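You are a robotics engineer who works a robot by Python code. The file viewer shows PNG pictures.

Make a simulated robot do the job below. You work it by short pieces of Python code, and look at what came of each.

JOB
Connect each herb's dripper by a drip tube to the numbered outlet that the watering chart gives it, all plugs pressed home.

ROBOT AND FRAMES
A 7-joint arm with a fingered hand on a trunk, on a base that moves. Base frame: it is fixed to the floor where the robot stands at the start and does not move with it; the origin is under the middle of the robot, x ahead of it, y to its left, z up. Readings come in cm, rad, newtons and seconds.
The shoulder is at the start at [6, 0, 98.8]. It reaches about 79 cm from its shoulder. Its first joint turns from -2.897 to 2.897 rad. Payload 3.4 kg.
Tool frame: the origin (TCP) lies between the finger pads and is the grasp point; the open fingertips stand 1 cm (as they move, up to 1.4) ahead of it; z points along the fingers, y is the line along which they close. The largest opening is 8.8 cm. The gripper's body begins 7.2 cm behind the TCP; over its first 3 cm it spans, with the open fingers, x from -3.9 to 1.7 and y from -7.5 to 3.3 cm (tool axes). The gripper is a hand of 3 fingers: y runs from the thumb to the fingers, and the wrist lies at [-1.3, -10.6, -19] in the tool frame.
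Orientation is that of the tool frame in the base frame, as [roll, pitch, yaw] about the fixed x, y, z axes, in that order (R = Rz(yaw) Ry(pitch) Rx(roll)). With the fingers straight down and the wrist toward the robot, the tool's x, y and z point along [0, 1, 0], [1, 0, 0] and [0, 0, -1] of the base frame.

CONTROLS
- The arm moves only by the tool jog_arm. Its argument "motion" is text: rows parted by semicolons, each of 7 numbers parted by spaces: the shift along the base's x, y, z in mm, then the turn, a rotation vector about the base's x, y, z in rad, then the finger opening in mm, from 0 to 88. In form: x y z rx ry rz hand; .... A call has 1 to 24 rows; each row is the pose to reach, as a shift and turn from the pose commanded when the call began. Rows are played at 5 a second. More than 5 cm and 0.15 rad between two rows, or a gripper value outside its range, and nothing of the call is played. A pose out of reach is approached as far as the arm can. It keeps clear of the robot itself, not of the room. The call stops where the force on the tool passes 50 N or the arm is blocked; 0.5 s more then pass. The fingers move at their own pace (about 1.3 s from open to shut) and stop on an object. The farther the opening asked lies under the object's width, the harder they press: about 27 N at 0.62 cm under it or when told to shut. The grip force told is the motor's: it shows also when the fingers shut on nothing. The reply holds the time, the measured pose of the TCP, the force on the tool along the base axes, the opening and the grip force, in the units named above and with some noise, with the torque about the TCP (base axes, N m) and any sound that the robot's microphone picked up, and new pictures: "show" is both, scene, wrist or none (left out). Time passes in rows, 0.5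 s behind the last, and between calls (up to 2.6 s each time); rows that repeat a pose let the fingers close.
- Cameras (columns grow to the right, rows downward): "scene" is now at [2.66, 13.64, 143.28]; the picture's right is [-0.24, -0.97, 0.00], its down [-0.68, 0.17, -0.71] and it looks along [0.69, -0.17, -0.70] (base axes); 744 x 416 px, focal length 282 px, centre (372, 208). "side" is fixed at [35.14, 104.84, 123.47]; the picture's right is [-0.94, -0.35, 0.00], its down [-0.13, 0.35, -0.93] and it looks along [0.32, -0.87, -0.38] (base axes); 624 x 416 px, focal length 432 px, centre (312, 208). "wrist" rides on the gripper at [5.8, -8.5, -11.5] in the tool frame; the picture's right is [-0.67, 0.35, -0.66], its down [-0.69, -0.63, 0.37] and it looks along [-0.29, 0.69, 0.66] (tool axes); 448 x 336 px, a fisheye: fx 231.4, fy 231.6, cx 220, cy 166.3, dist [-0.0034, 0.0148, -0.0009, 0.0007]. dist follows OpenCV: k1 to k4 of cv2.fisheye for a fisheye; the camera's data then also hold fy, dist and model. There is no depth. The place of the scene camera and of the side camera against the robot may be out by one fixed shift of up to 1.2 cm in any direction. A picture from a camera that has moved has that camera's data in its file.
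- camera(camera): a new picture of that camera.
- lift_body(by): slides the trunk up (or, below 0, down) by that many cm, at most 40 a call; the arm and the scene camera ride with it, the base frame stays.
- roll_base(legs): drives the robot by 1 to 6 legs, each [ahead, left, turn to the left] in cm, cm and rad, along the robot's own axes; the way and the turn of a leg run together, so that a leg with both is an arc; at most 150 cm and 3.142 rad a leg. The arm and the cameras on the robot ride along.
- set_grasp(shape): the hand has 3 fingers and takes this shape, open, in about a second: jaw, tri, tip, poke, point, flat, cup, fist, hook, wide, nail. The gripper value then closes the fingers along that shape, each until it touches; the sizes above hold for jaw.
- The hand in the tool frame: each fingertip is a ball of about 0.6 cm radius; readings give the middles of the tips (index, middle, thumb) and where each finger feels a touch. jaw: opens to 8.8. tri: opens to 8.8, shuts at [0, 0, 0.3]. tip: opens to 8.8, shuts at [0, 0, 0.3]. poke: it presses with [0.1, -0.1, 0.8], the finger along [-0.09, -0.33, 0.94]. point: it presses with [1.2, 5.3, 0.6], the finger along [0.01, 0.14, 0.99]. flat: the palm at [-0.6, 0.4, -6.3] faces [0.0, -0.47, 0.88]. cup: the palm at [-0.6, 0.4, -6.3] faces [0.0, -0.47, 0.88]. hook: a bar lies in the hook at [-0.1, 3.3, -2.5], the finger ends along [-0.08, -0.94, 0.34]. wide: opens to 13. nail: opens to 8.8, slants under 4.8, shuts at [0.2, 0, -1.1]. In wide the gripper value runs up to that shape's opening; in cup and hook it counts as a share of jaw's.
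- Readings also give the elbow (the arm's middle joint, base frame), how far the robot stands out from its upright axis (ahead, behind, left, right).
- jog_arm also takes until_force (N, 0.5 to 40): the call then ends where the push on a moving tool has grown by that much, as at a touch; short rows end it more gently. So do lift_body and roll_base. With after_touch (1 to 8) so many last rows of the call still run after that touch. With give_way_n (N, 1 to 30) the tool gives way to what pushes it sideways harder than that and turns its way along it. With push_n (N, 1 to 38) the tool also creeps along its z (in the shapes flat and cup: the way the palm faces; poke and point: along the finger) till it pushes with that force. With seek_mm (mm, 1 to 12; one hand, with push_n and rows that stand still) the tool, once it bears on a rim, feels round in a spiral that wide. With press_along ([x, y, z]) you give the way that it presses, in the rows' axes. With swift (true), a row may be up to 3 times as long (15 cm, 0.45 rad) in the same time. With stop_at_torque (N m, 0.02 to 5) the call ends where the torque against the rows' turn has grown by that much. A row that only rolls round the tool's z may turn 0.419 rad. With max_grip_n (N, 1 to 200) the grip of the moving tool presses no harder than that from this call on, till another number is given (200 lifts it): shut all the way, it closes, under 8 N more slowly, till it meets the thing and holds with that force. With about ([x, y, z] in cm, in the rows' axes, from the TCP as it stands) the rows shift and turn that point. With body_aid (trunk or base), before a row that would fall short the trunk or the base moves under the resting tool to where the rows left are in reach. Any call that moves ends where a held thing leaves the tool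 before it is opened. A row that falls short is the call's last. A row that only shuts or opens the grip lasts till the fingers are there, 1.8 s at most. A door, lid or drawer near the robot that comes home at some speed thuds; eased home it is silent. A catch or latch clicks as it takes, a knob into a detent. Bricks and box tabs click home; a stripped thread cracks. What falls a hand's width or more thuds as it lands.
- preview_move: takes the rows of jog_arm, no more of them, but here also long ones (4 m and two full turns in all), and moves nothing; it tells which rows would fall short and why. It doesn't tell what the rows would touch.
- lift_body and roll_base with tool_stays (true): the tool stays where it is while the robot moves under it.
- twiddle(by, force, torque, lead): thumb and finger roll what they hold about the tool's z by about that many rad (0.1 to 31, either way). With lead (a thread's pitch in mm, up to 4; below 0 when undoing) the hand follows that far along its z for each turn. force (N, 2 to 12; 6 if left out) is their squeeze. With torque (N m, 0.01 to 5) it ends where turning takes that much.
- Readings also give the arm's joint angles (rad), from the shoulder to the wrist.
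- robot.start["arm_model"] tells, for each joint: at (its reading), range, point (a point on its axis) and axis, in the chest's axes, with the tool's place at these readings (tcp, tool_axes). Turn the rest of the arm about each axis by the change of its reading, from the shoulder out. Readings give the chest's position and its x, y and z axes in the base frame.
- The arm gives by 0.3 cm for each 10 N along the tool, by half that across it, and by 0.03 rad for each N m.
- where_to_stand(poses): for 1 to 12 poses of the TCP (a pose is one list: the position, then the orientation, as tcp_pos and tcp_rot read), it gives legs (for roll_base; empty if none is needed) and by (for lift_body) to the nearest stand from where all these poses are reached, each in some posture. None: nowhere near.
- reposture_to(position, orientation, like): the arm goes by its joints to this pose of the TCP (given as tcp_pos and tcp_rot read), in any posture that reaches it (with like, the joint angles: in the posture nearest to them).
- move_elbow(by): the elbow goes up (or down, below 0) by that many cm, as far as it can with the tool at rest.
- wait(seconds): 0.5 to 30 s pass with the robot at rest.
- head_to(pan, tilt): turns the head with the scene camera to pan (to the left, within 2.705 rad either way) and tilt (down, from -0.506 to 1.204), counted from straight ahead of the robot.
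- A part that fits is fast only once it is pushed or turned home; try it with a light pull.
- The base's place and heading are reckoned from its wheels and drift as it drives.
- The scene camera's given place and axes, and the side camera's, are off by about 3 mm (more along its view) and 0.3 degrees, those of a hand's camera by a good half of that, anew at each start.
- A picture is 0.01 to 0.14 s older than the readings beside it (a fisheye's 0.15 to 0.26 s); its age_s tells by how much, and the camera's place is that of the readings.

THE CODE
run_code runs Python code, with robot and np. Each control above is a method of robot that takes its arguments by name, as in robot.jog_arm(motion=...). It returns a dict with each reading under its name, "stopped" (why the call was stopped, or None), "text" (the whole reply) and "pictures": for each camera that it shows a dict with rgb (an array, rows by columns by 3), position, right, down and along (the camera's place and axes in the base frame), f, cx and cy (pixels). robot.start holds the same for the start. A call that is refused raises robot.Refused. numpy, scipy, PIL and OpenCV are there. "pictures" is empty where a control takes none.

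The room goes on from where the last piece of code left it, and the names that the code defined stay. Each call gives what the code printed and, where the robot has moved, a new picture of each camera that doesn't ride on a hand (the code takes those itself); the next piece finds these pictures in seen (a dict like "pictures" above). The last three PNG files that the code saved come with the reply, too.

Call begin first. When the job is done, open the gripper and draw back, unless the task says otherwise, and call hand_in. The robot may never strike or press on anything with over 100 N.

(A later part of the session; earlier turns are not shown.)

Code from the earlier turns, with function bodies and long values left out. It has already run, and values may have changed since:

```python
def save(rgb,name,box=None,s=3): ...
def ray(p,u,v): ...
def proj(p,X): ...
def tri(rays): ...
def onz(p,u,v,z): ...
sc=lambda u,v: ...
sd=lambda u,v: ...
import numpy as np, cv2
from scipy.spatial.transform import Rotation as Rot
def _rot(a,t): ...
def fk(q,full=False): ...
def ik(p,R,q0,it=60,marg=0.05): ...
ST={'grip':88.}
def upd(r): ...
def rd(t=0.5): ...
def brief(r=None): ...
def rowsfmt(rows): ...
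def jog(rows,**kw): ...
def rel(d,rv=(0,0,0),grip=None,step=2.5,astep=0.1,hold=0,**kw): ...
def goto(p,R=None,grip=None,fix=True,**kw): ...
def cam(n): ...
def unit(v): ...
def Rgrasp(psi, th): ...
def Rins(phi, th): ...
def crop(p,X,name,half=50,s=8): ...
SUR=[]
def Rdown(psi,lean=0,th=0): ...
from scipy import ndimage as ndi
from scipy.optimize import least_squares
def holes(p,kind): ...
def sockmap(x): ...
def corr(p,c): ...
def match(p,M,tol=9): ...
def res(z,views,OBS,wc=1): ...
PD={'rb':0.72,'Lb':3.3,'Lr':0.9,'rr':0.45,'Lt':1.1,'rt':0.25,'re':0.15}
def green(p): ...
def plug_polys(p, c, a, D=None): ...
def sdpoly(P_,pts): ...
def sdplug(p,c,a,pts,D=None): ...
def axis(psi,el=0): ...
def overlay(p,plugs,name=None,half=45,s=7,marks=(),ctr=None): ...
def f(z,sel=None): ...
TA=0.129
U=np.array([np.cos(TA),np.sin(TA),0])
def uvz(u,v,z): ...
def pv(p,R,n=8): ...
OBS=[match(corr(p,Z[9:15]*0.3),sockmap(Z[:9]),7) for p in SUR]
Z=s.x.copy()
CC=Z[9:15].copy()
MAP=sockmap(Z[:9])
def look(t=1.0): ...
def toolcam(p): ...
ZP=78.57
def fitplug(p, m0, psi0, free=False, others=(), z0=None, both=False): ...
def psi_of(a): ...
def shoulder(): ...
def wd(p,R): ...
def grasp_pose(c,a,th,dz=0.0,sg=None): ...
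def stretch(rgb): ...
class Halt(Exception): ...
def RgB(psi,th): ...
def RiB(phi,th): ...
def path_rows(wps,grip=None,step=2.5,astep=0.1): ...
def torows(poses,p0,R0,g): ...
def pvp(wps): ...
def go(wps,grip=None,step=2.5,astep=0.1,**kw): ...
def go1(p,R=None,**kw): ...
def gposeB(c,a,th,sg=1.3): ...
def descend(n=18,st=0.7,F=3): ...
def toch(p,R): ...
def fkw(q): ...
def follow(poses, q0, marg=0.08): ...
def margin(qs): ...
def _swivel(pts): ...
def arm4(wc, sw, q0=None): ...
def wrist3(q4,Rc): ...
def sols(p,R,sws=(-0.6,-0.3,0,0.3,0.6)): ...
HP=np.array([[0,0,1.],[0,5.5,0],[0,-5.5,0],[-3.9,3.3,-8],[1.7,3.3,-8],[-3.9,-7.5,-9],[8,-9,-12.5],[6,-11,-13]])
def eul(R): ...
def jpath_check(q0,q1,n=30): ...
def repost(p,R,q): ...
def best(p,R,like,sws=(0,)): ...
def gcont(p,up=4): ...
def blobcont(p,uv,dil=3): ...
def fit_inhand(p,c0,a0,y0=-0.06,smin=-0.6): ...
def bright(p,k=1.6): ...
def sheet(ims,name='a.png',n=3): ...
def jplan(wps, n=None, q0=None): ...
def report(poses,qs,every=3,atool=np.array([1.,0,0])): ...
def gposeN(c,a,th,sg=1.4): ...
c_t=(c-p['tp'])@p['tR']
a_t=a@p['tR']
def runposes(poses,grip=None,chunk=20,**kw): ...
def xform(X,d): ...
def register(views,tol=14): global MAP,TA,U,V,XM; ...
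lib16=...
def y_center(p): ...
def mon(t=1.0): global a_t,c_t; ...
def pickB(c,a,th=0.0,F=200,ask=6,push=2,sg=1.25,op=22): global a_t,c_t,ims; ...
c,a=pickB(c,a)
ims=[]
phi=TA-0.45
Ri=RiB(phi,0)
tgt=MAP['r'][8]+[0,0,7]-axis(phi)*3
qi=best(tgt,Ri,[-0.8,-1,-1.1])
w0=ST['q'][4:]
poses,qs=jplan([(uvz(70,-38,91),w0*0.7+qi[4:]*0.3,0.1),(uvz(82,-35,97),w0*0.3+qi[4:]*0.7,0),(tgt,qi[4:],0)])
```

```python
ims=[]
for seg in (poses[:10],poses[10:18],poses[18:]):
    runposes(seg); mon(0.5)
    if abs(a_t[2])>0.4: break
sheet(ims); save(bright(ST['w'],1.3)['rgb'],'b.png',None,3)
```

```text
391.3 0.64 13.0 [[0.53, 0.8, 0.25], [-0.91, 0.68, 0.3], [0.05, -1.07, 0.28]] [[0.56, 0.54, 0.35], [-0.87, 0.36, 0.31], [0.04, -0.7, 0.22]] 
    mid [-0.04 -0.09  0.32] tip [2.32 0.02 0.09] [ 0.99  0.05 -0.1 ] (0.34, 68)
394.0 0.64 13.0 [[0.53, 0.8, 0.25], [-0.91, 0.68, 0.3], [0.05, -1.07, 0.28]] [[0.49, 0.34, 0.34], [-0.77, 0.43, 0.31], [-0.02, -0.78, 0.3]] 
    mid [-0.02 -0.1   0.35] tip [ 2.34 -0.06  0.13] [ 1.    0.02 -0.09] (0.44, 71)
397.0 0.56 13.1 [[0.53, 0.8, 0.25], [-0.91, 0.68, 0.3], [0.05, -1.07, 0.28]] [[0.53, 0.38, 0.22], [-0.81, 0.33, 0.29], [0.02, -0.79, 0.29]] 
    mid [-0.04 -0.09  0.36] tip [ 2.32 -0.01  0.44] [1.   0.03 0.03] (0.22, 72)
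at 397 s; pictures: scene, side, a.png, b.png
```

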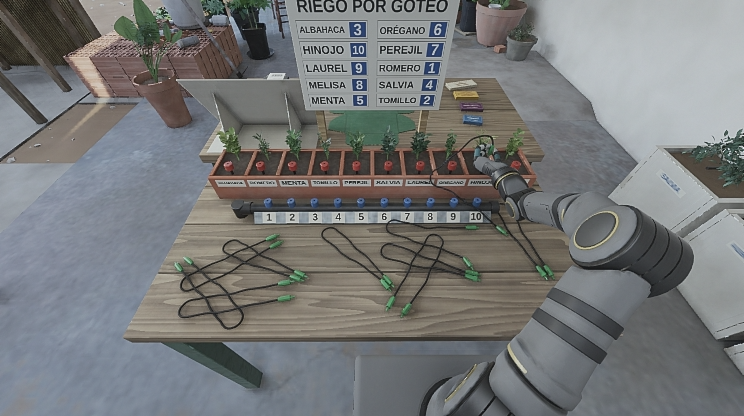

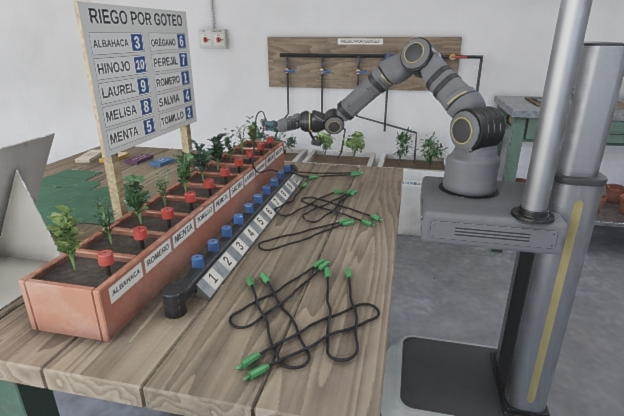

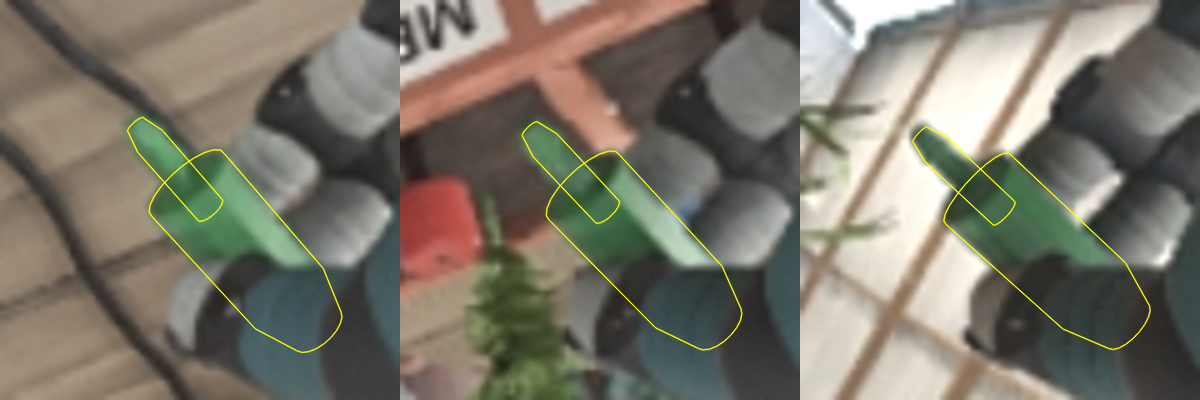

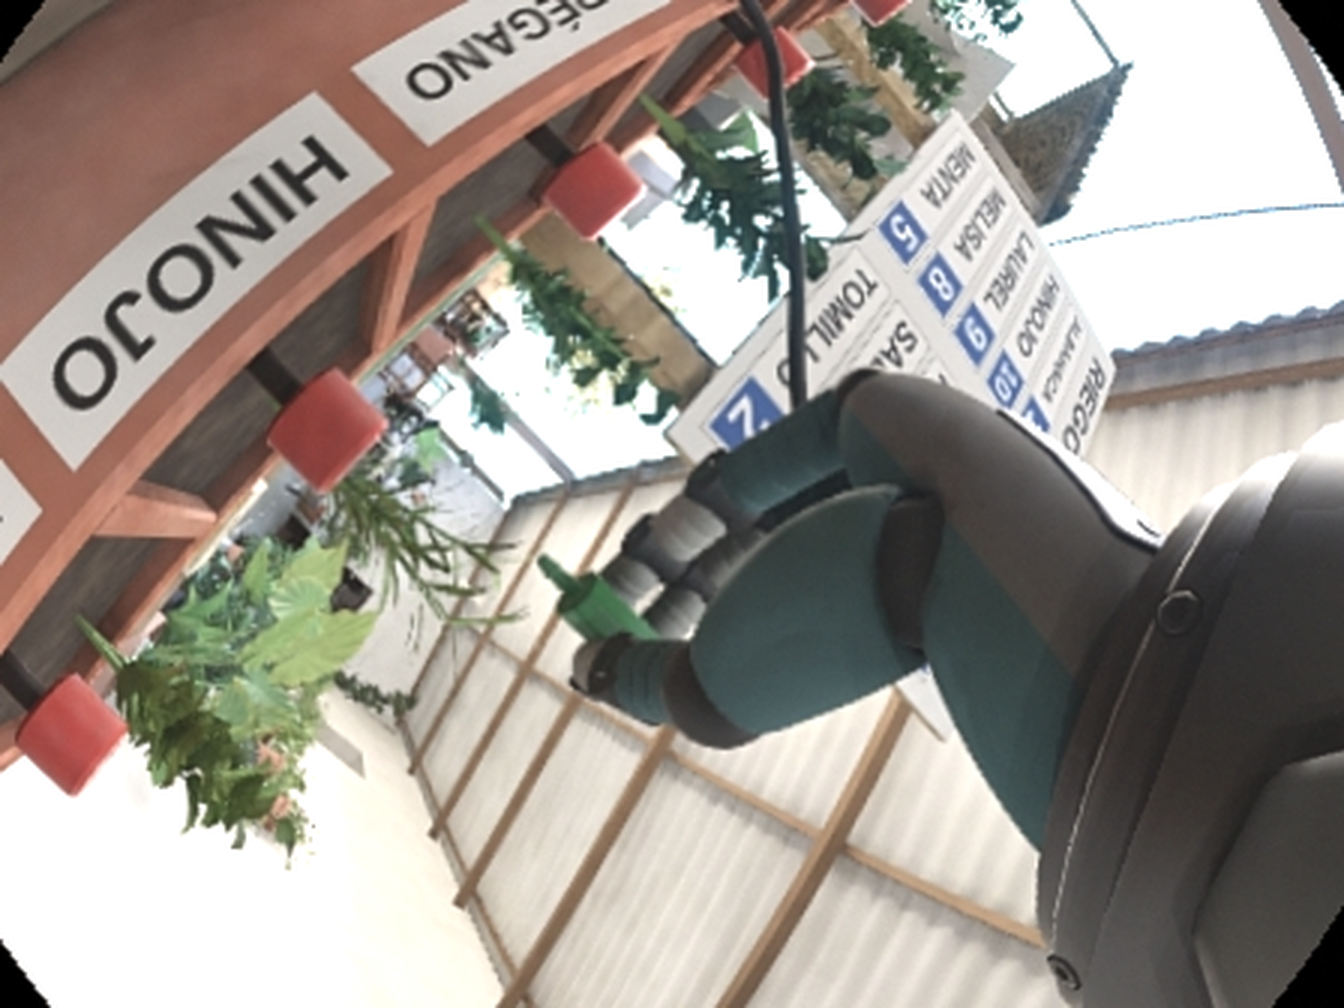

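```python
lib17=r'''
SD_={'r':[1.15,2.0,0.15],'b':[1.0,2.0,0.15]}
def chroma(p,kind):
    im=np.asarray(p['rgb']).astype(float); R_,G_,B_=im[...,0],im[...,1],im[...,2]
    if kind=='r': return np.minimum(R_-3*G_+2*B_,(R_-B_)*1.2).clip(-5,None)
    return (B_-R_).clip(-8,None)
def scont(p,kind,S,up=4):
    uv=proj(p,S-[0,0,1]); rad=int(2.3/np.linalg.norm(S-p['position'])*p['f'])+3
    H,W=p['rgb'].shape[:2]; u0,u1,v0,v1=max(0,int(uv[0])-rad),min(W,int(uv[0])+rad),max(0,int(uv[1])-rad),min(H,int(uv[1])+rad)
    if u1-u0<8 or v1-v0<8: return np.zeros((0,2))
    g=chroma(p,kind)[v0:v1,u0:u1]; top=np.percentile(g,88)
    mx=ndi.gaussian_filter(ndi.maximum_filter(g,5),0.7); mn=ndi.gaussian_filter(ndi.minimum_filter(g,5),0.7)
    thr=np.where(mn<0.45*top,(mx+mn)/2,0.45*top); d=np.where(mx>0.55*top,g-thr,-10)
    G=cv2.resize(d.astype(np.float32),None,fx=up,fy=up,interpolation=cv2.INTER_LINEAR)
    cs,_=cv2.findContours((G>0).astype(np.uint8),cv2.RETR_EXTERNAL,cv2.CHAIN_APPROX_NONE)
    out=[(c[::3,0,:]+0.5)/up-0.5+[u0,v0] for c in cs if len(c)>40]
    return np.vstack(out) if out else np.zeros((0,2))
_a2=np.linspace(0,2*np.pi,32,endpoint=False); _ring=np.stack([np.cos(_a2),np.sin(_a2),0*_a2],1)
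def sock_poly(p,S,D):
    r,h,b=D; X=np.vstack([S+_ring*rr-[0,0,z] for rr,z in ((r-b,0),(r,b),(r,h-b),(r-b,h))])
    uv=proj(p,X); return uv[cv2.convexHull(uv.astype(np.float32),returnPoints=False)[:,0]]
def fit_socket(p,kind,S0,sig=0.15):
    cont=scont(p,kind,S0); x=np.zeros(3)
    if len(cont)<15: return S0,9,0
    for fs in (4,1.5,0.5):
        d=sdpoly(sock_poly(p,S0+x,SD_[kind]),cont); cs=cont[np.abs(d)<fs*2+1]; n=len(cs)
        if n<15: return S0,9,0
        def rho(z):
            f2=fs**2; r=np.empty((3,len(z))); t=1+z/f2
            r[0]=f2*np.log(t); r[1]=1/t; r[2]=-1/t**2/f2; r[0,n:]=z[n:]; r[1,n:]=1; r[2,n:]=0; return r
        s=least_squares(lambda x:np.r_[sdpoly(sock_poly(p,S0+x,SD_[kind]),cs),x/sig*1.5],x,loss=rho); x=s.x
    return S0+x,round(float(np.median(np.abs(s.fun[:n]))),2),n
def ov2(p,plug,kind,S,half=45,s=6,k=1.3):
    ctr=S+[0,0,0.3]; im=overlay(bright(p,k),[plug] if plug else [],half=half,s=s,ctr=ctr,marks=[S]); uv=proj(p,ctr); u0,v0=int(uv[0])-half,int(uv[1])-half
    cv2.polylines(im,[((sock_poly(p,S,SD_[kind])-[u0,v0]+0.5)*s*16).astype(np.int32)],True,(0,255,255),1,cv2.LINE_AA,4); return im
'''
exec(lib17)
M0=sockmap(Z[:9])
for kind in 'rb':
    items=[]
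    for pv_,ob in zip(SUR,OBS):
        q=corr(pv_,CC)
        for k,j,u,v in ob:
            S=M0[k][j]
            if k==kind and np.linalg.norm(S-q['position'])<30:
                cs=scont(q,k,S); dd=sdpoly(sock_poly(q,S,SD_[k]),cs); items.append((q,S,cs[np.abs(dd)<3]))
    s3=least_squares(lambda D:np.concatenate([sdpoly(sock_poly(q,S,D),cs) for q,S,cs in items]),SD_[kind],loss='cauchy',f_scale=0.5)
    print(kind,len(items),s3.x,np.median(np.abs(s3.fun))); SD_[kind]=list(s3.x)
p=ST['w']; ims=[]
for j in (7,8,9):
    S,e,n=fit_socket(p,'r',MAP['r'][j]); print(j,S-MAP['r'][j],e,n); ims.append(ov2(p,None,'r',S,half=35,s=6))
sheet(ims)
```

```text
r 11 [1.18 2.03 0.15] 0.20986471621759073
b 14 [1.04 2.32 0.15] 0.2778893142635891
7 [ 0.05  0.06 -0.1 ] 0.45 108
8 [ 0.05 -0.03 -0.06] 0.35 129
9 [ 0.09 -0.06 -0.02] 0.34 120
at 397 s; pictures: a.png
```

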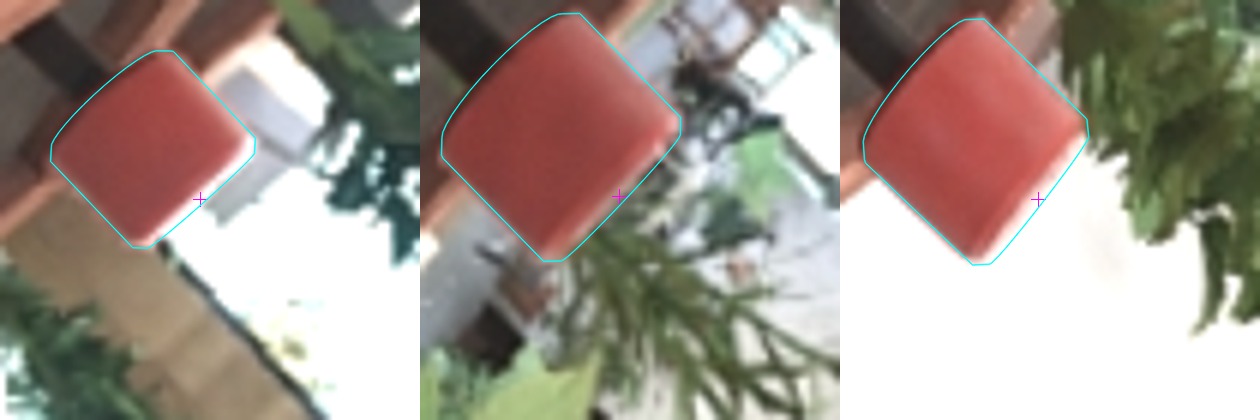

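```python
lib18=r'''
def green(p):
    im=np.asarray(p['rgb']).astype(float); g=im[...,1]-np.maximum(im[...,0],im[...,2])
    if p.get('plants'): g=g-np.where(g>0,np.clip(im[...,0]-im[...,2],0,None)*1.2,0)
    return g
def rel_state(kind,j,t=0.7,S0=None,show=True):
    global c_t,a_t
    p=look(t); p['plants']=True; h=fit_inhand(p,c_t,a_t,y0=0.6*y_center(p)-0.02)
    if h: c_t,a_t=h[:2]
    S,e,n=fit_socket(p,kind,MAP[kind][j] if S0 is None else S0)
    c=p['tp']+p['tR']@c_t; a=p['tR']@a_t; tip=c+a*PD['Lt']
    d=S-tip; ray_=unit((S-p['position'])*[1,1,0]); lat=np.cross([0,0,1],ray_)
    print('t %.1f w %.2f'%(p['t'],ST['r']['width']),'F',ST['r'].get('mean force'),'mid',c_t-a_t*1.3,'a_t',a_t,'a',a,'| S-map',S-MAP[kind][j],'| along %.2f across %.2f tip above %.2f'%(d@ray_,d@lat,-d[2]),h and h[2:],(e,n))
    if show: ims.append(ov2(p,(c,a),kind,S,half=40,s=6))
    return S,tip,a,p
'''
exec(lib18)
ims=[]
S=MAP['r'][8]; tip=ST['p']+ST['R']@(c_t+a_t*PD['Lt'])
r=go([(ST['p']+(S-tip)+[0,0,2.5],ST['R']),(ST['p']+(S-tip)+[0,0,0.8],ST['R'])],step=1.5)
S,tip,a,p=rel_state('r',8)
r=rel(S-tip+[0,0,0.35]); S,tip,a,p=rel_state('r',8)
sheet(ims,n=2)
```

```text
t 399.1 w 0.53 F [0.02, 0.15, -0.12] mid [-0.2  -0.1   0.39] a_t [ 1.    0.02 -0.03] a [-0.02  0.02 -1.  ] | S-map [ 0.18  0.07 -0.12] | along 0.30 across -0.06 tip above 1.04 (0.54, 54) (0.63, 133)
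t 400.7 w 0.53 F [0.45, 0.05, 0.24] mid [-0.13 -0.1   0.53] a_t [ 0.99  0.01 -0.14] a [-0.13  0.05 -0.99] | S-map [ 0.2   0.07 -0.01] | along 0.22 across -0.08 tip above 0.29 (0.37, 46) (0.56, 135)
at 401 s; pictures: scene, side, a.png
```

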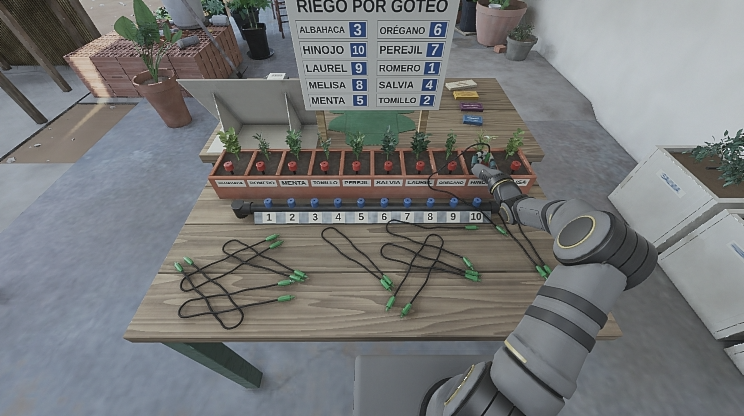

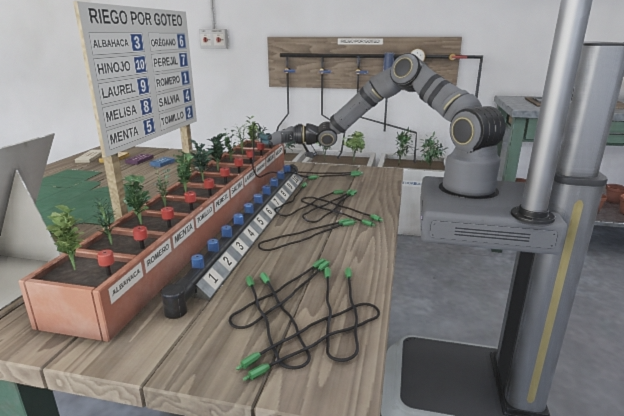

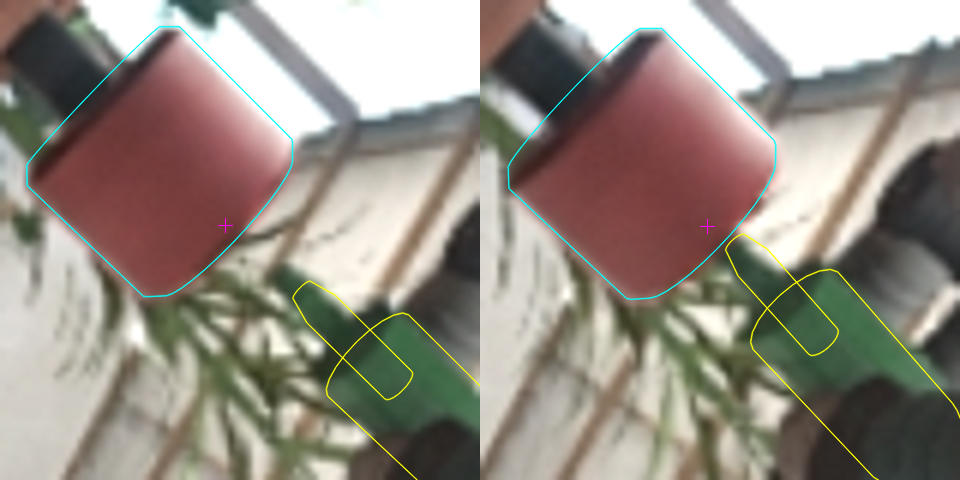

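```python
ims=[]
c_t0=np.array([1.25,-0.05,0.41]); a_t0=unit([1,0.03,0.03])
def tipw(): return ST['p']+ST['R']@(c_t0+a_t0*PD['Lt'])
print('tip-map',tipw()-MAP['r'][8])
r=descend(n=20,st=0.8,F=3); brief()
S,tip,a,p=rel_state('r',8,0.5); print('tip-map',tipw()-MAP['r'][8])
ims.append(ov2(p,(p['tp']+p['tR']@c_t0,p['tR']@a_t0),'r',S,half=40,s=6,k=2))
sheet(ims,n=2)
```

```text
tip-map [0.2  0.06 0.18]
{'stopped': "stopped in row 14: the force on the tool changed by as much as was asked; the commanded pose now lies on the row's line, as far along as the tool got", 'tcp_pos': [98.39, -20.78, 92.22], 'tcp_rot': [-0.416, 1.568, -0.739], 'wrist_force': [0.5, 0.4, 1.3], 'moment': [0.04, 0.0, 0.02], 'width': 0.35, 'grip_force': 13.2, 'joint angles': [0.792, 1.011, 0.476, 1.473, -0.993, -0.817, -1.279]} {'touch': [[0.51, 0.4, 0.35], [-0.93, 0.42, 0.29], [-0.06, -0.71, 0.25]], "joints allow a turn about the tool's z of": [6.283, -6.283], 'stopped in row 14': "the force on the tool changed by as much as was asked; the commanded pose now lies on the row's line, as far along as the tool got"}
t 407.2 w 0.35 F [0.37, 0.12, 0.99] mid [-0.23 -0.02  0.36] a_t [0.97 0.01 0.23] a [ 0.22 -0.07 -0.97] | S-map [ 0.22  0.07 -0.07] | along -0.45 across 0.11 tip above -0.36 (0.4, 43) (0.43, 132)
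tip-map [ 0.24  0.21 -0.67]
at 407 s; pictures: scene, side, a.png
```

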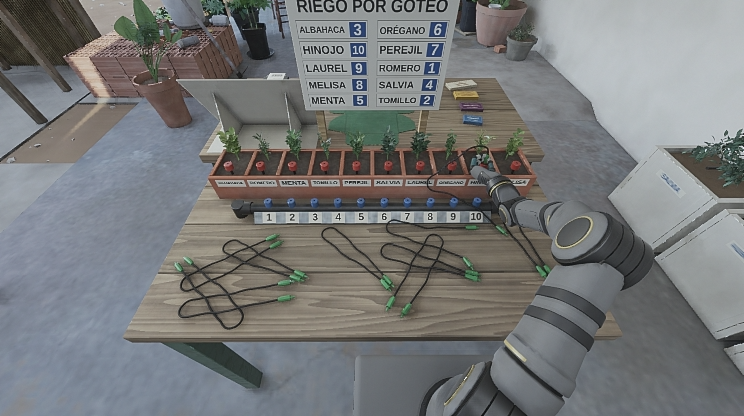

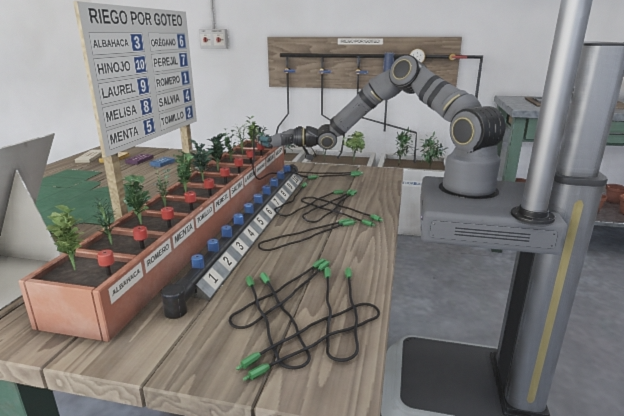

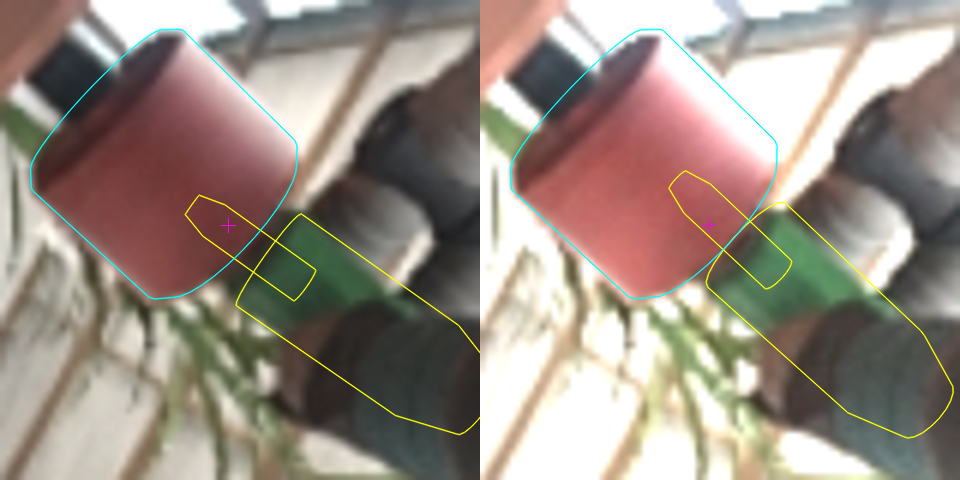

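```python
ims=[]
for i in range(5):
    r=jog([[0,0,-1.0,0,0,0,0],[0,0,-2.0,0,0,0,0]],until_force=15)
    p=look(0.5); p['plants']=True; rr=ST['r']
    print(i,r['stopped'],r.get('heard'),rr.get('heard'),rr['mean force'],rr['width'],rr['grip_force'],tipw()-MAP['r'][8],rr.get('touch'))
    ims.append(ov2(p,(p['tp']+p['tR']@c_t0,p['tR']@a_t0),'r',S,half=40,s=5,k=2))
    if rr['mean force'][2]>12 or r.get('heard') or rr['width']<0.1: break
sheet(ims)
```

```text
0 None None None [0.76, 1.23, 2.6] 0.35 12.9 [ 0.25  0.21 -0.7 ] [[0.5, 0.41, 0.27], [-0.86, 0.46, 0.28], [-0.04, -0.7, 0.21]]
1 None None None [0.27, 1.38, 5.5] 0.35 12.9 [ 0.34  0.19 -0.72] [[0.46, 0.38, 0.31], [-0.94, 0.57, 0.26], [0.0, -0.68, 0.25]]
2 None None None [0.76, 1.42, 7.81] 0.33 12.9 [ 0.3   0.25 -0.91] [[0.49, 0.31, 0.31], [-0.91, 0.49, 0.24], [-0.17, -0.78, 0.28]]
3 None None snap [0.71, 1.07, 8.02] 0.33 13.3 [ 0.28  0.23 -0.94] [[0.57, 0.46, 0.31], [-0.95, 0.55, 0.25], [-0.23, -0.69, 0.2]]
4 None None None [0.17, 1.55, 8.99] 0.33 12.9 [ 0.24  0.24 -1.1 ] [[0.52, 0.44, 0.28], [-0.84, 0.5, 0.33], [-0.13, -0.82, 0.19]]
at 414 s; pictures: scene, side, a.png
```

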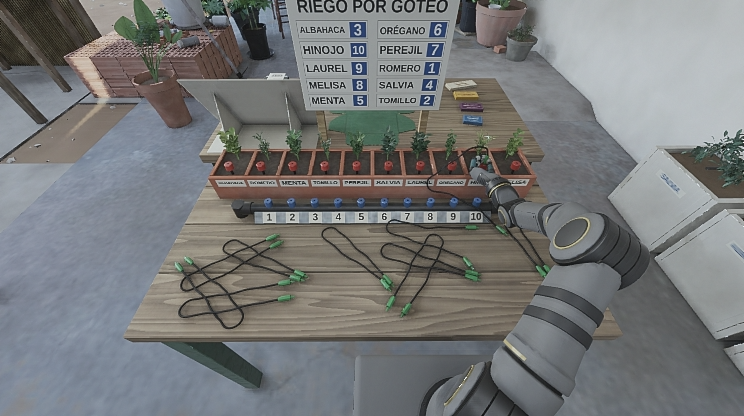

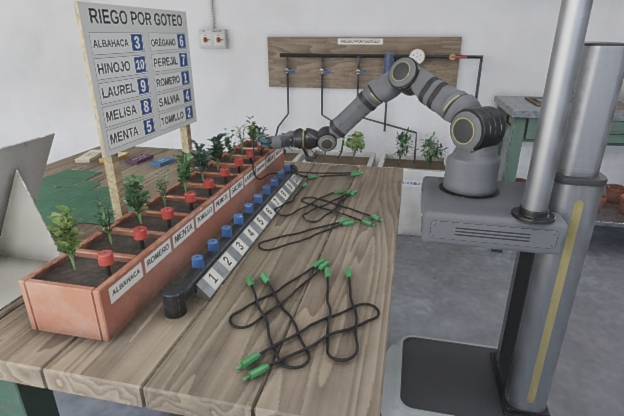

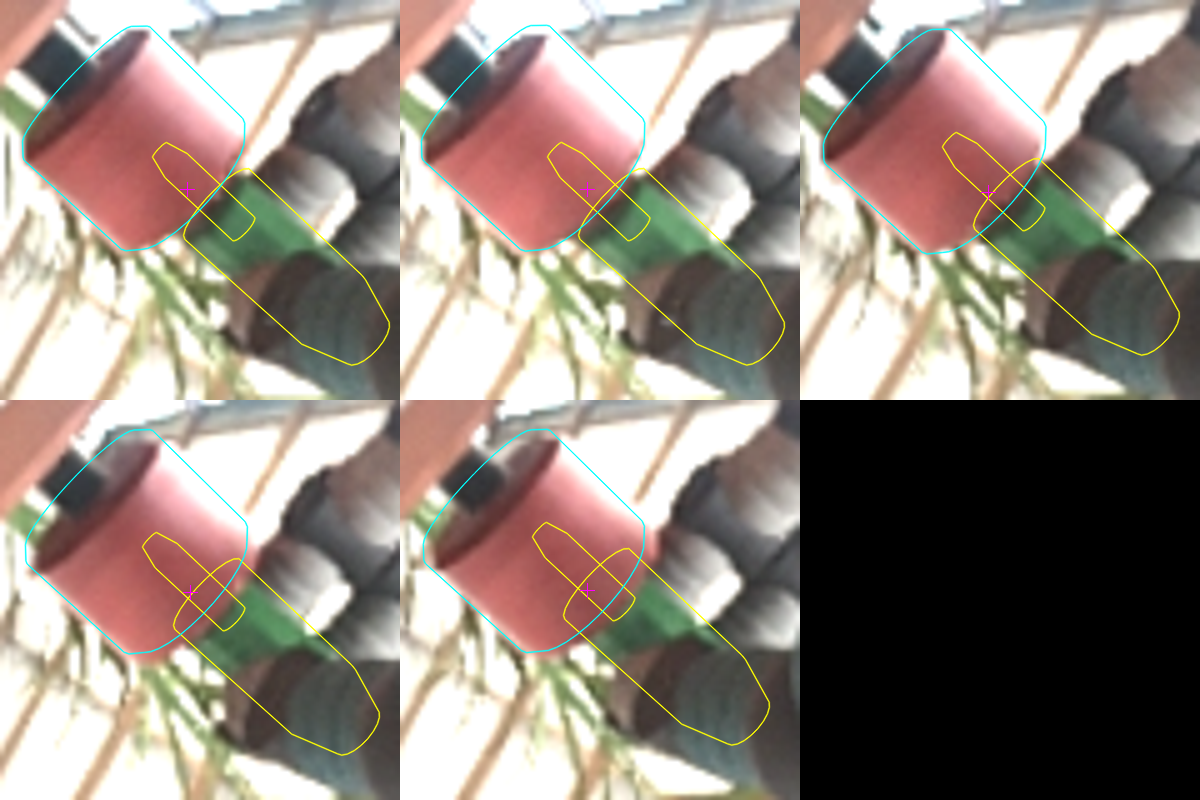

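```python
ims=[]
for i in range(7):
    r=jog([[0,0,1.5,0,0,0,0]]); rr=rd(0.5); print(rr['mean force'],rr['tcp_pos'],r.get('heard'),rr.get('heard'))
    if rr['mean force'][2]<-2: break
r=jog([[0,0,-1.5,0,0,0,0],[0,0,-1.5,0,0,0,24],[0,0,-1.5,0,0,0,24],[0,0,-1.5,0,0,0,24]])
h=ST['R'][:,2].copy()
r=rel(-h*3+[0,0,0.3],step=1); r=rel(-h*2+[0,0,4.5],step=1.5); p=look()
ims.append(ov2(p,(MAP['r'][8],np.array([0,0,-1.])),'r',MAP['r'][8],half=45,s=7,k=1.5))
sheet(ims,n=1); crop(cam('scene'),[90,-18,88],'b.png',70,7); crop(cam('side'),[88,-18,90],'c.png',60,8)
```

```text
[0.06, 1.19, 7.77] [98.6, -20.72, 91.77] None None
[1.86, 1.71, 5.81] [98.57, -20.74, 91.81] None None
[2.64, 1.53, 3.96] [98.39, -20.8, 91.88] None None
[0.71, 1.76, 2.23] [98.44, -20.77, 91.86] None None
[0.65, 0.71, 0.03] [98.44, -20.76, 91.9] None None
[-0.27, 0.07, -3.55] [98.46, -20.68, 91.96] None None
at 424 s; pictures: scene, side, a.png, b.png, c.png
```

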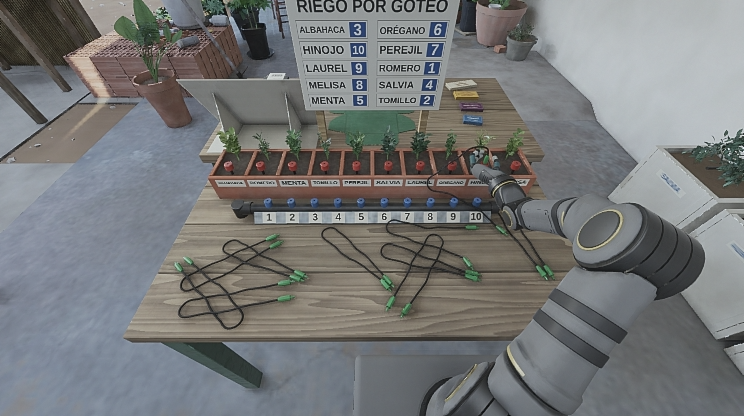

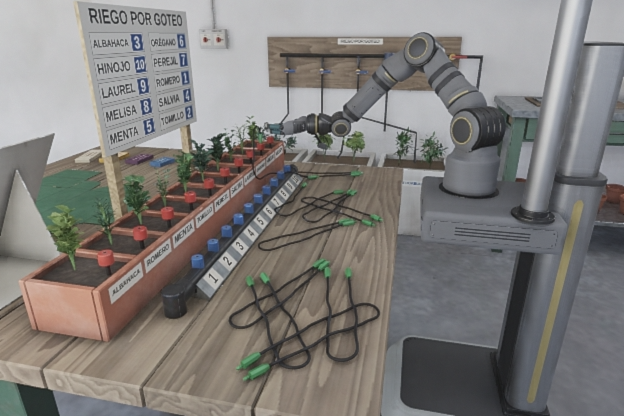

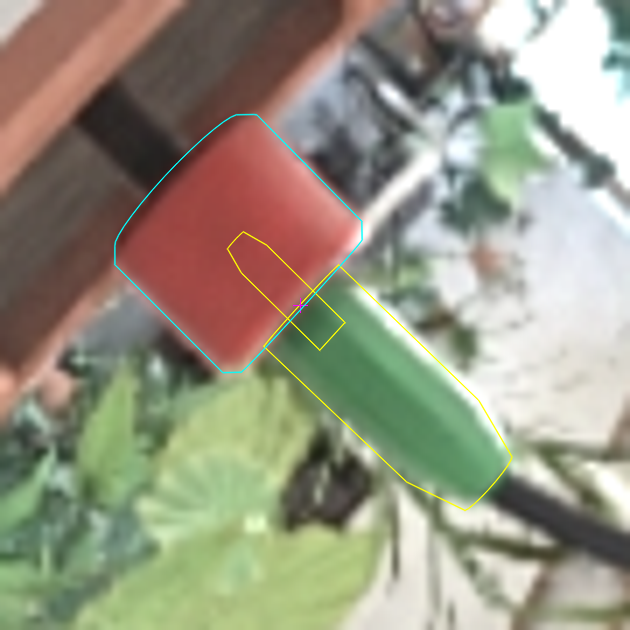

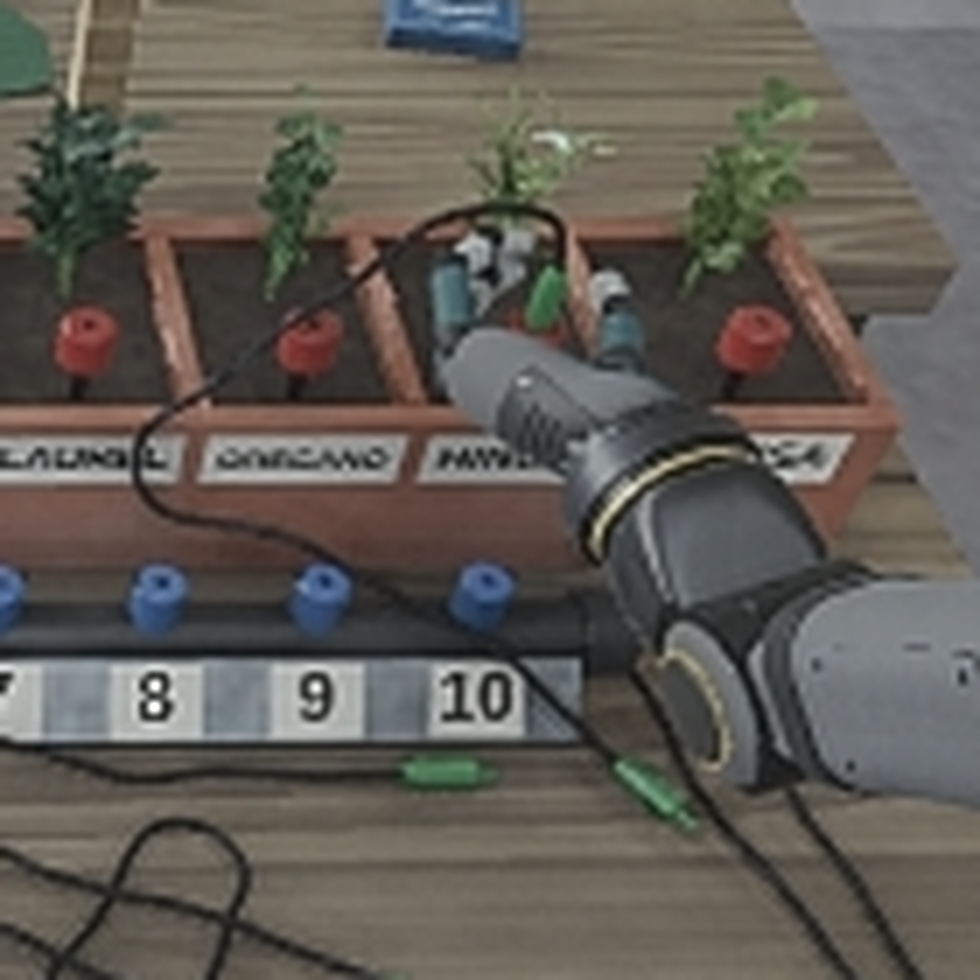

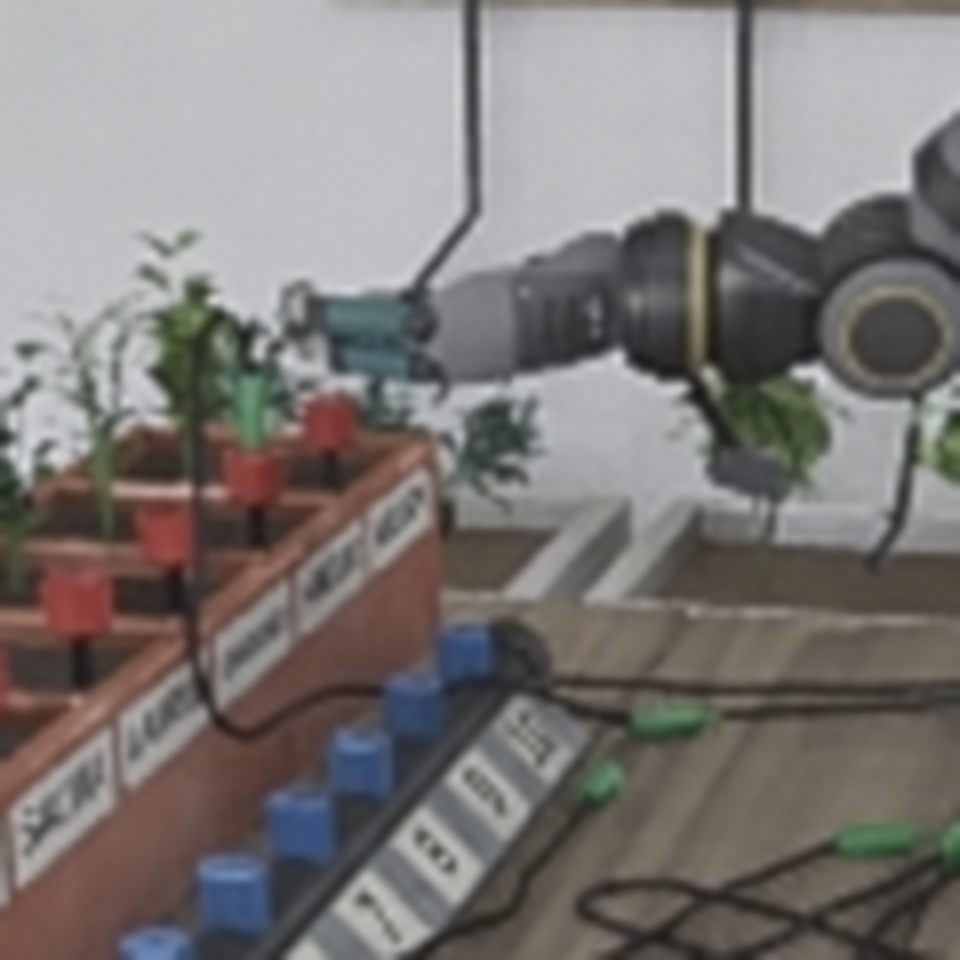

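```python
DONE={('r',8):'snap, pull 3.5 N'}
r=rel(-h*8+[0,0,5]); look(0.5)
SCp=cam('scene'); u0,v0,s_=crop(SCp,[78,-20,80],'a.png',90,6)
def sc2w(p,u,v,box,z=None): return onz(p,box[0]+u/box[2]-.5,box[1]+v/box[2]-.5,ZP if z is None else z)
box=(u0,v0,s_); print(box,ST['q'])
```

```text
(392, 147, 6) [ 1.    0.38  0.59  2.17 -0.81 -0.94 -1.28]
at 426 s; pictures: scene, side, a.png
```

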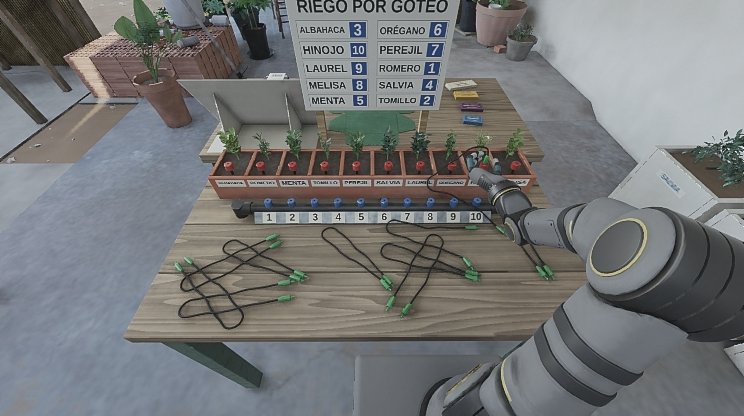

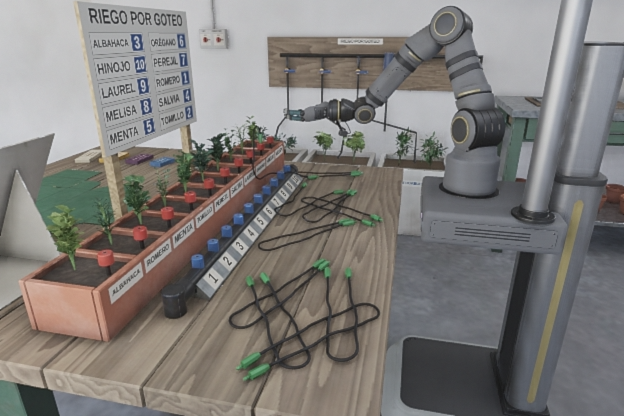

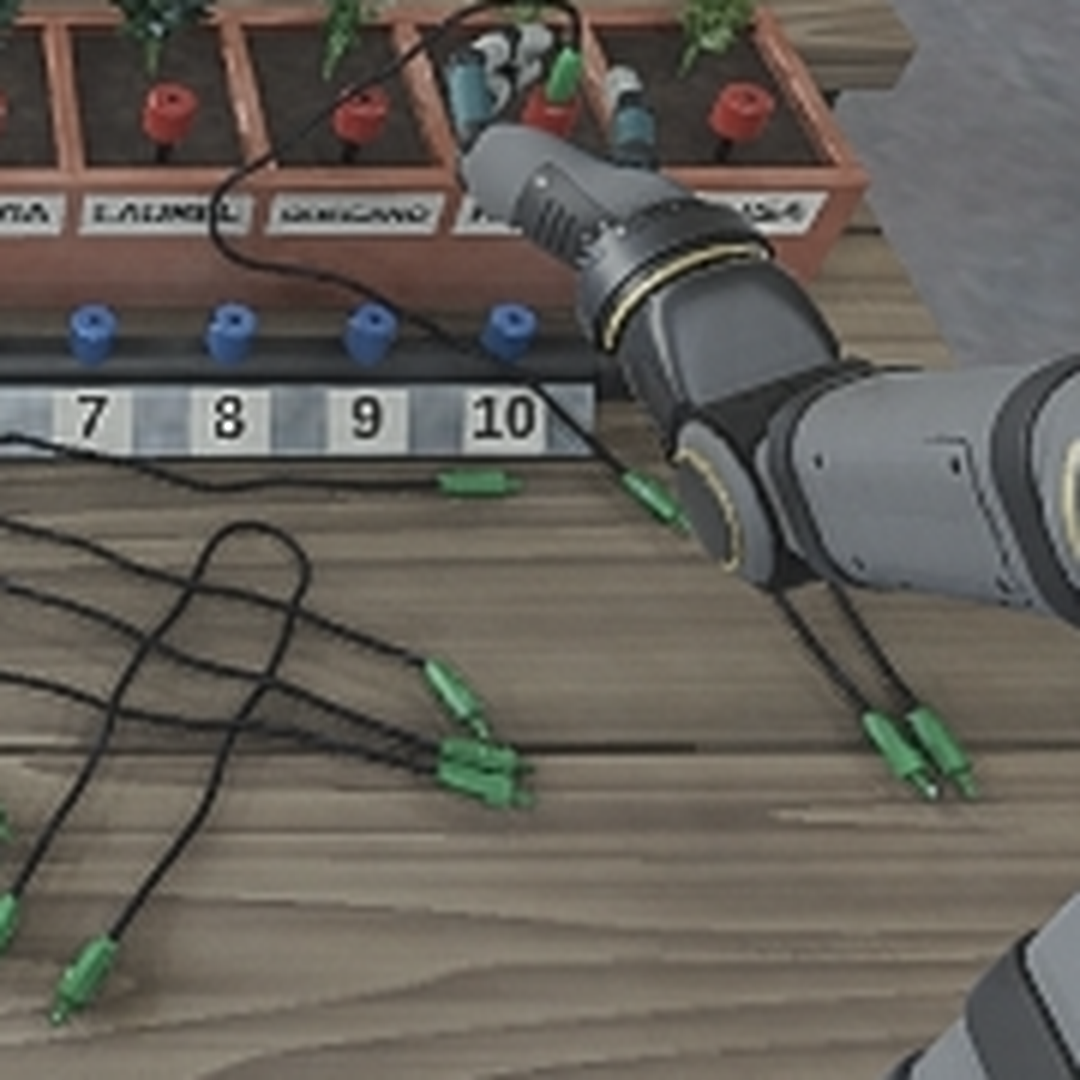

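```python
lib19=r'''
def Rg(mode,psi,th=0): return Rgrasp(psi,th) if mode=='A' else RgB(psi,th)
def Ri_(mode,phi,th=0): return Rins(phi,th) if mode=='A' else RiB(phi,th)
SGM={'A':1.6,'B':1.3}
def gpose(mode,c,a,th=0,sg=None):
    R=Rg(mode,psi_of(a),th); g=c-unit(a)*(SGM[mode] if sg is None else sg)
    return g-R@np.array([0,-0.08,0.3]),R
def pairs(mode,c,a,S,phis,n=4):
    gp,R=gpose(mode,c,a); G=sols(gp,R,(-0.35,0,0.35)); G2=sols(gp+[0,0,10],R,(-0.35,0,0.35)); out=[]
    G=[g for g in G if any(h[1]==g[1] and np.abs(h[0][4:]-g[0][4:]).max()<1.0 for h in G2)]
    for phi in phis:
        for qi,swi,mi in sols(S+[0,0,2.5],Ri_(mode,TA+phi),(0,)):
            for qg,swg,mg in G:
                dw=np.abs(qi[4:]-qg[4:]); cost=dw.sum()*0.5+abs(qi[4]+qi[6]-qg[4]-qg[6])*0.3+abs(swg)+3*max(0,0.4-mg)+3*max(0,0.4-mi)+abs(phi-phis[0])*1.5
                out.append((round(cost,2),phi,qg,swg,qi))
    out.sort(key=lambda x:x[0])
    for o in out[:n]: print(mode,o[0],'phi',o[1],'g',o[2],o[3],'i',o[4])
    print('wd grasp %.1f %.1f'%(wd(gp,R),wd(gp+[0,0,10],R)),'ins',[round(wd(S+[0,0,1.5],Ri_(mode,TA+f)),1) for f in phis])
    return out
def lowest(poses,qs):
    # least clearance of the hand over the table, the manifold and the planter
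    worst=99
    for (p,R),q in zip(poses,qs):
        pts=fkw(q)[2]; X=np.vstack([p+HP@R.T,pts[5]-[0,0,5],pts[6]-[0,0,4]]); u=X@U-MAP['b'][0]@U
        floor=np.where(u<-7,79.3,np.where(u<3,87.5,94)); worst=min(worst,(X[:,2]-floor).min())
    return round(float(worst),1)
def travel(p,w,sw=0,via=None,run=True,need=1.0):
    p=np.array(p,float); w=np.array(w,float); w0=ST['q'][4:]
    if via is None:
        via=(ST['p']+p)/2; via[2]=max(via[2],99); via=via-U*max(0,via@U-76)
        s=shoulder(); 
        if (via-s)@U<42: via=via+U*(42-(via-s)@U)
    for k in range(4):
        poses,qs=jplan([(via,w0*0.5+w*0.5,sw/2),(p,w,sw)]); lw=lowest(poses[2:-4],qs[2:-4])
        if lw>=need: break
        via=via+[0,0,4]
    print('travel rows',len(poses),'clear',lw,'end',poses[-1][0])
    if lw<need: raise Halt('too low')
    if run: runposes(poses)
    return poses,qs
'''
exec(lib19)
m=sc2w(SCp,650,497,box); t=sc2w(SCp,685,528,box); a=unit(t-m); c=m+a*1.5; print(c,psi_of(a))
O=pairs('A',c,a,MAP['b'][9],(0.25,0.0,-0.25))
```

```text
[ 81.54 -27.06  78.57] -2.4744574698264605
A 1.81 phi 0.25 g [-0.07  0.8  -0.5   1.7  -0.42  0.27  1.19] -0.35 i [ 0.32  0.94  0.    1.93  0.08 -1.3   1.55]
A 1.88 phi 0.25 g [ 0.33  0.73  0.    1.7  -1.14  0.44  1.69] 0 i [ 0.32  0.94  0.    1.93  0.08 -1.3   1.55]
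A 2.44 phi 0.0 g [-0.07  0.8  -0.5   1.7  -0.42  0.27  1.19] -0.35 i [ 0.16  0.95  0.    1.9   0.5  -1.31  1.43]
A 2.62 phi 0.0 g [ 0.33  0.73  0.    1.7  -1.14  0.44  1.69] 0 i [ 0.16  0.95  0.    1.9   0.5  -1.31  1.43]
wd grasp 43.1 43.3 ins [38.7, 39.4, 41.9]
at 426 s; pictures: none, as the robot has not moved
```

```python
R=Rgrasp(psi_of(a),0); hp=c+a*1.5+[0,0,9]
qh=best(hp,R,O[1][2][4:]); travel(hp,qh[4:],0,via=uvz(74,-33,100))
r=go1(hp,R); v1=look(); c,a,e,fr=fitplug(v1,c-a*1.5,psi_of(a)); print(c,psi_of(a),e,fr); print(fitplug(v1,c-a*1.5,psi_of(a),free=True)); ims=[overlay(bright(v1,1.3),[(c,a)],half=60,s=5)]
r=go1(c+a*1.5+[0,0,4],Rgrasp(psi_of(a),0),grip=22); v2=look(); c,a,e,fr=fitplug(v2,c-a*1.5,psi_of(a)); print(c,psi_of(a),e,fr); print(fitplug(v2,c-a*1.5,psi_of(a),free=True)); ims.append(overlay(bright(v2,1.3),[(c,a)],half=60,s=5))
sheet(ims,n=2); brief()
```

```text
travel rows 28 clear 5.8 end [ 78.41 -25.92  89.56]
[ 81.71 -27.8   78.57] -2.4342563380017803 0.16635950449570935 1.0
(array([ 81.72, -27.83,  78.49]), array([-0.77, -0.64,  0.02]), 0.1399876531201089, 1.0)
[ 81.69 -27.92  78.57] -2.4338553641842933 0.15675601486114193 0.9926470588235294
(array([ 81.72, -28.01,  78.4 ]), array([-0.77, -0.64,  0.02]), 0.12046138841479734, 1.0)
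{'stopped': None, 'tcp_pos': [80.51, -28.58, 82.54], 'tcp_rot': [3.141, 0.003, 0.704], 'wrist_force': [-0.3, 0.2, 0.2], 'moment': [0.0, 0.02, -0.02], 'width': 2.21, 'grip_force': 0.1, 'joint angles': [-0.361, 0.873, -0.976, 1.794, 0.867, 0.328, 0.003]} {'mean force': [0.4, 0.1, -0.03]}
at 438 s; pictures: scene, side, a.png
```

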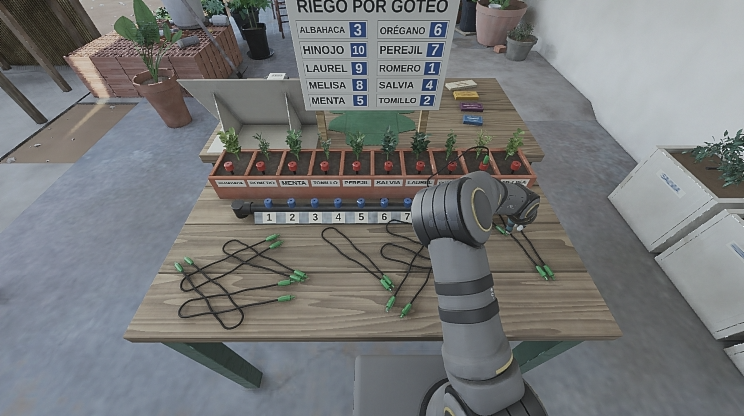

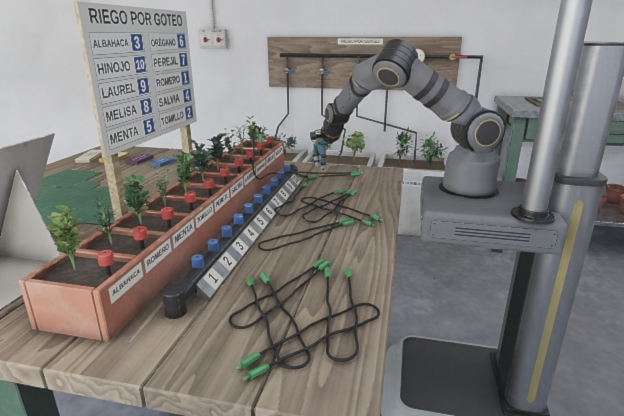

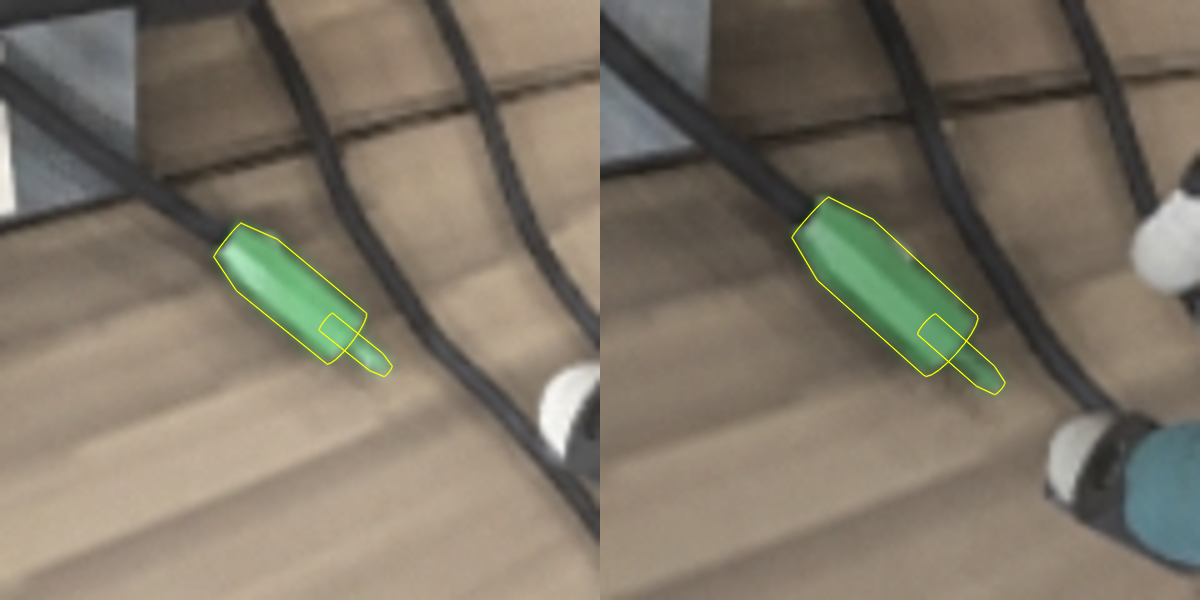

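```python
uv=proj(v2,c-a); box=(int(uv[0])-60,int(uv[1])-60,5)
Rr=Rgrasp(psi_of(a),0)
for u,v in [(900,60),(935,170),(990,265),(1040,340),(1100,405)]:
    X=sc2w(v2,u-600,v,box,78.2); print((X-(c-a*1.6))@Rr)
```

```text
[1.9  3.7  0.37]
[0.21 2.54 0.37]
[-1.52  1.89  0.37]
[-2.98  1.45  0.37]
[-4.54  1.26  0.37]
at 438 s; pictures: none, as the robot has not moved
```

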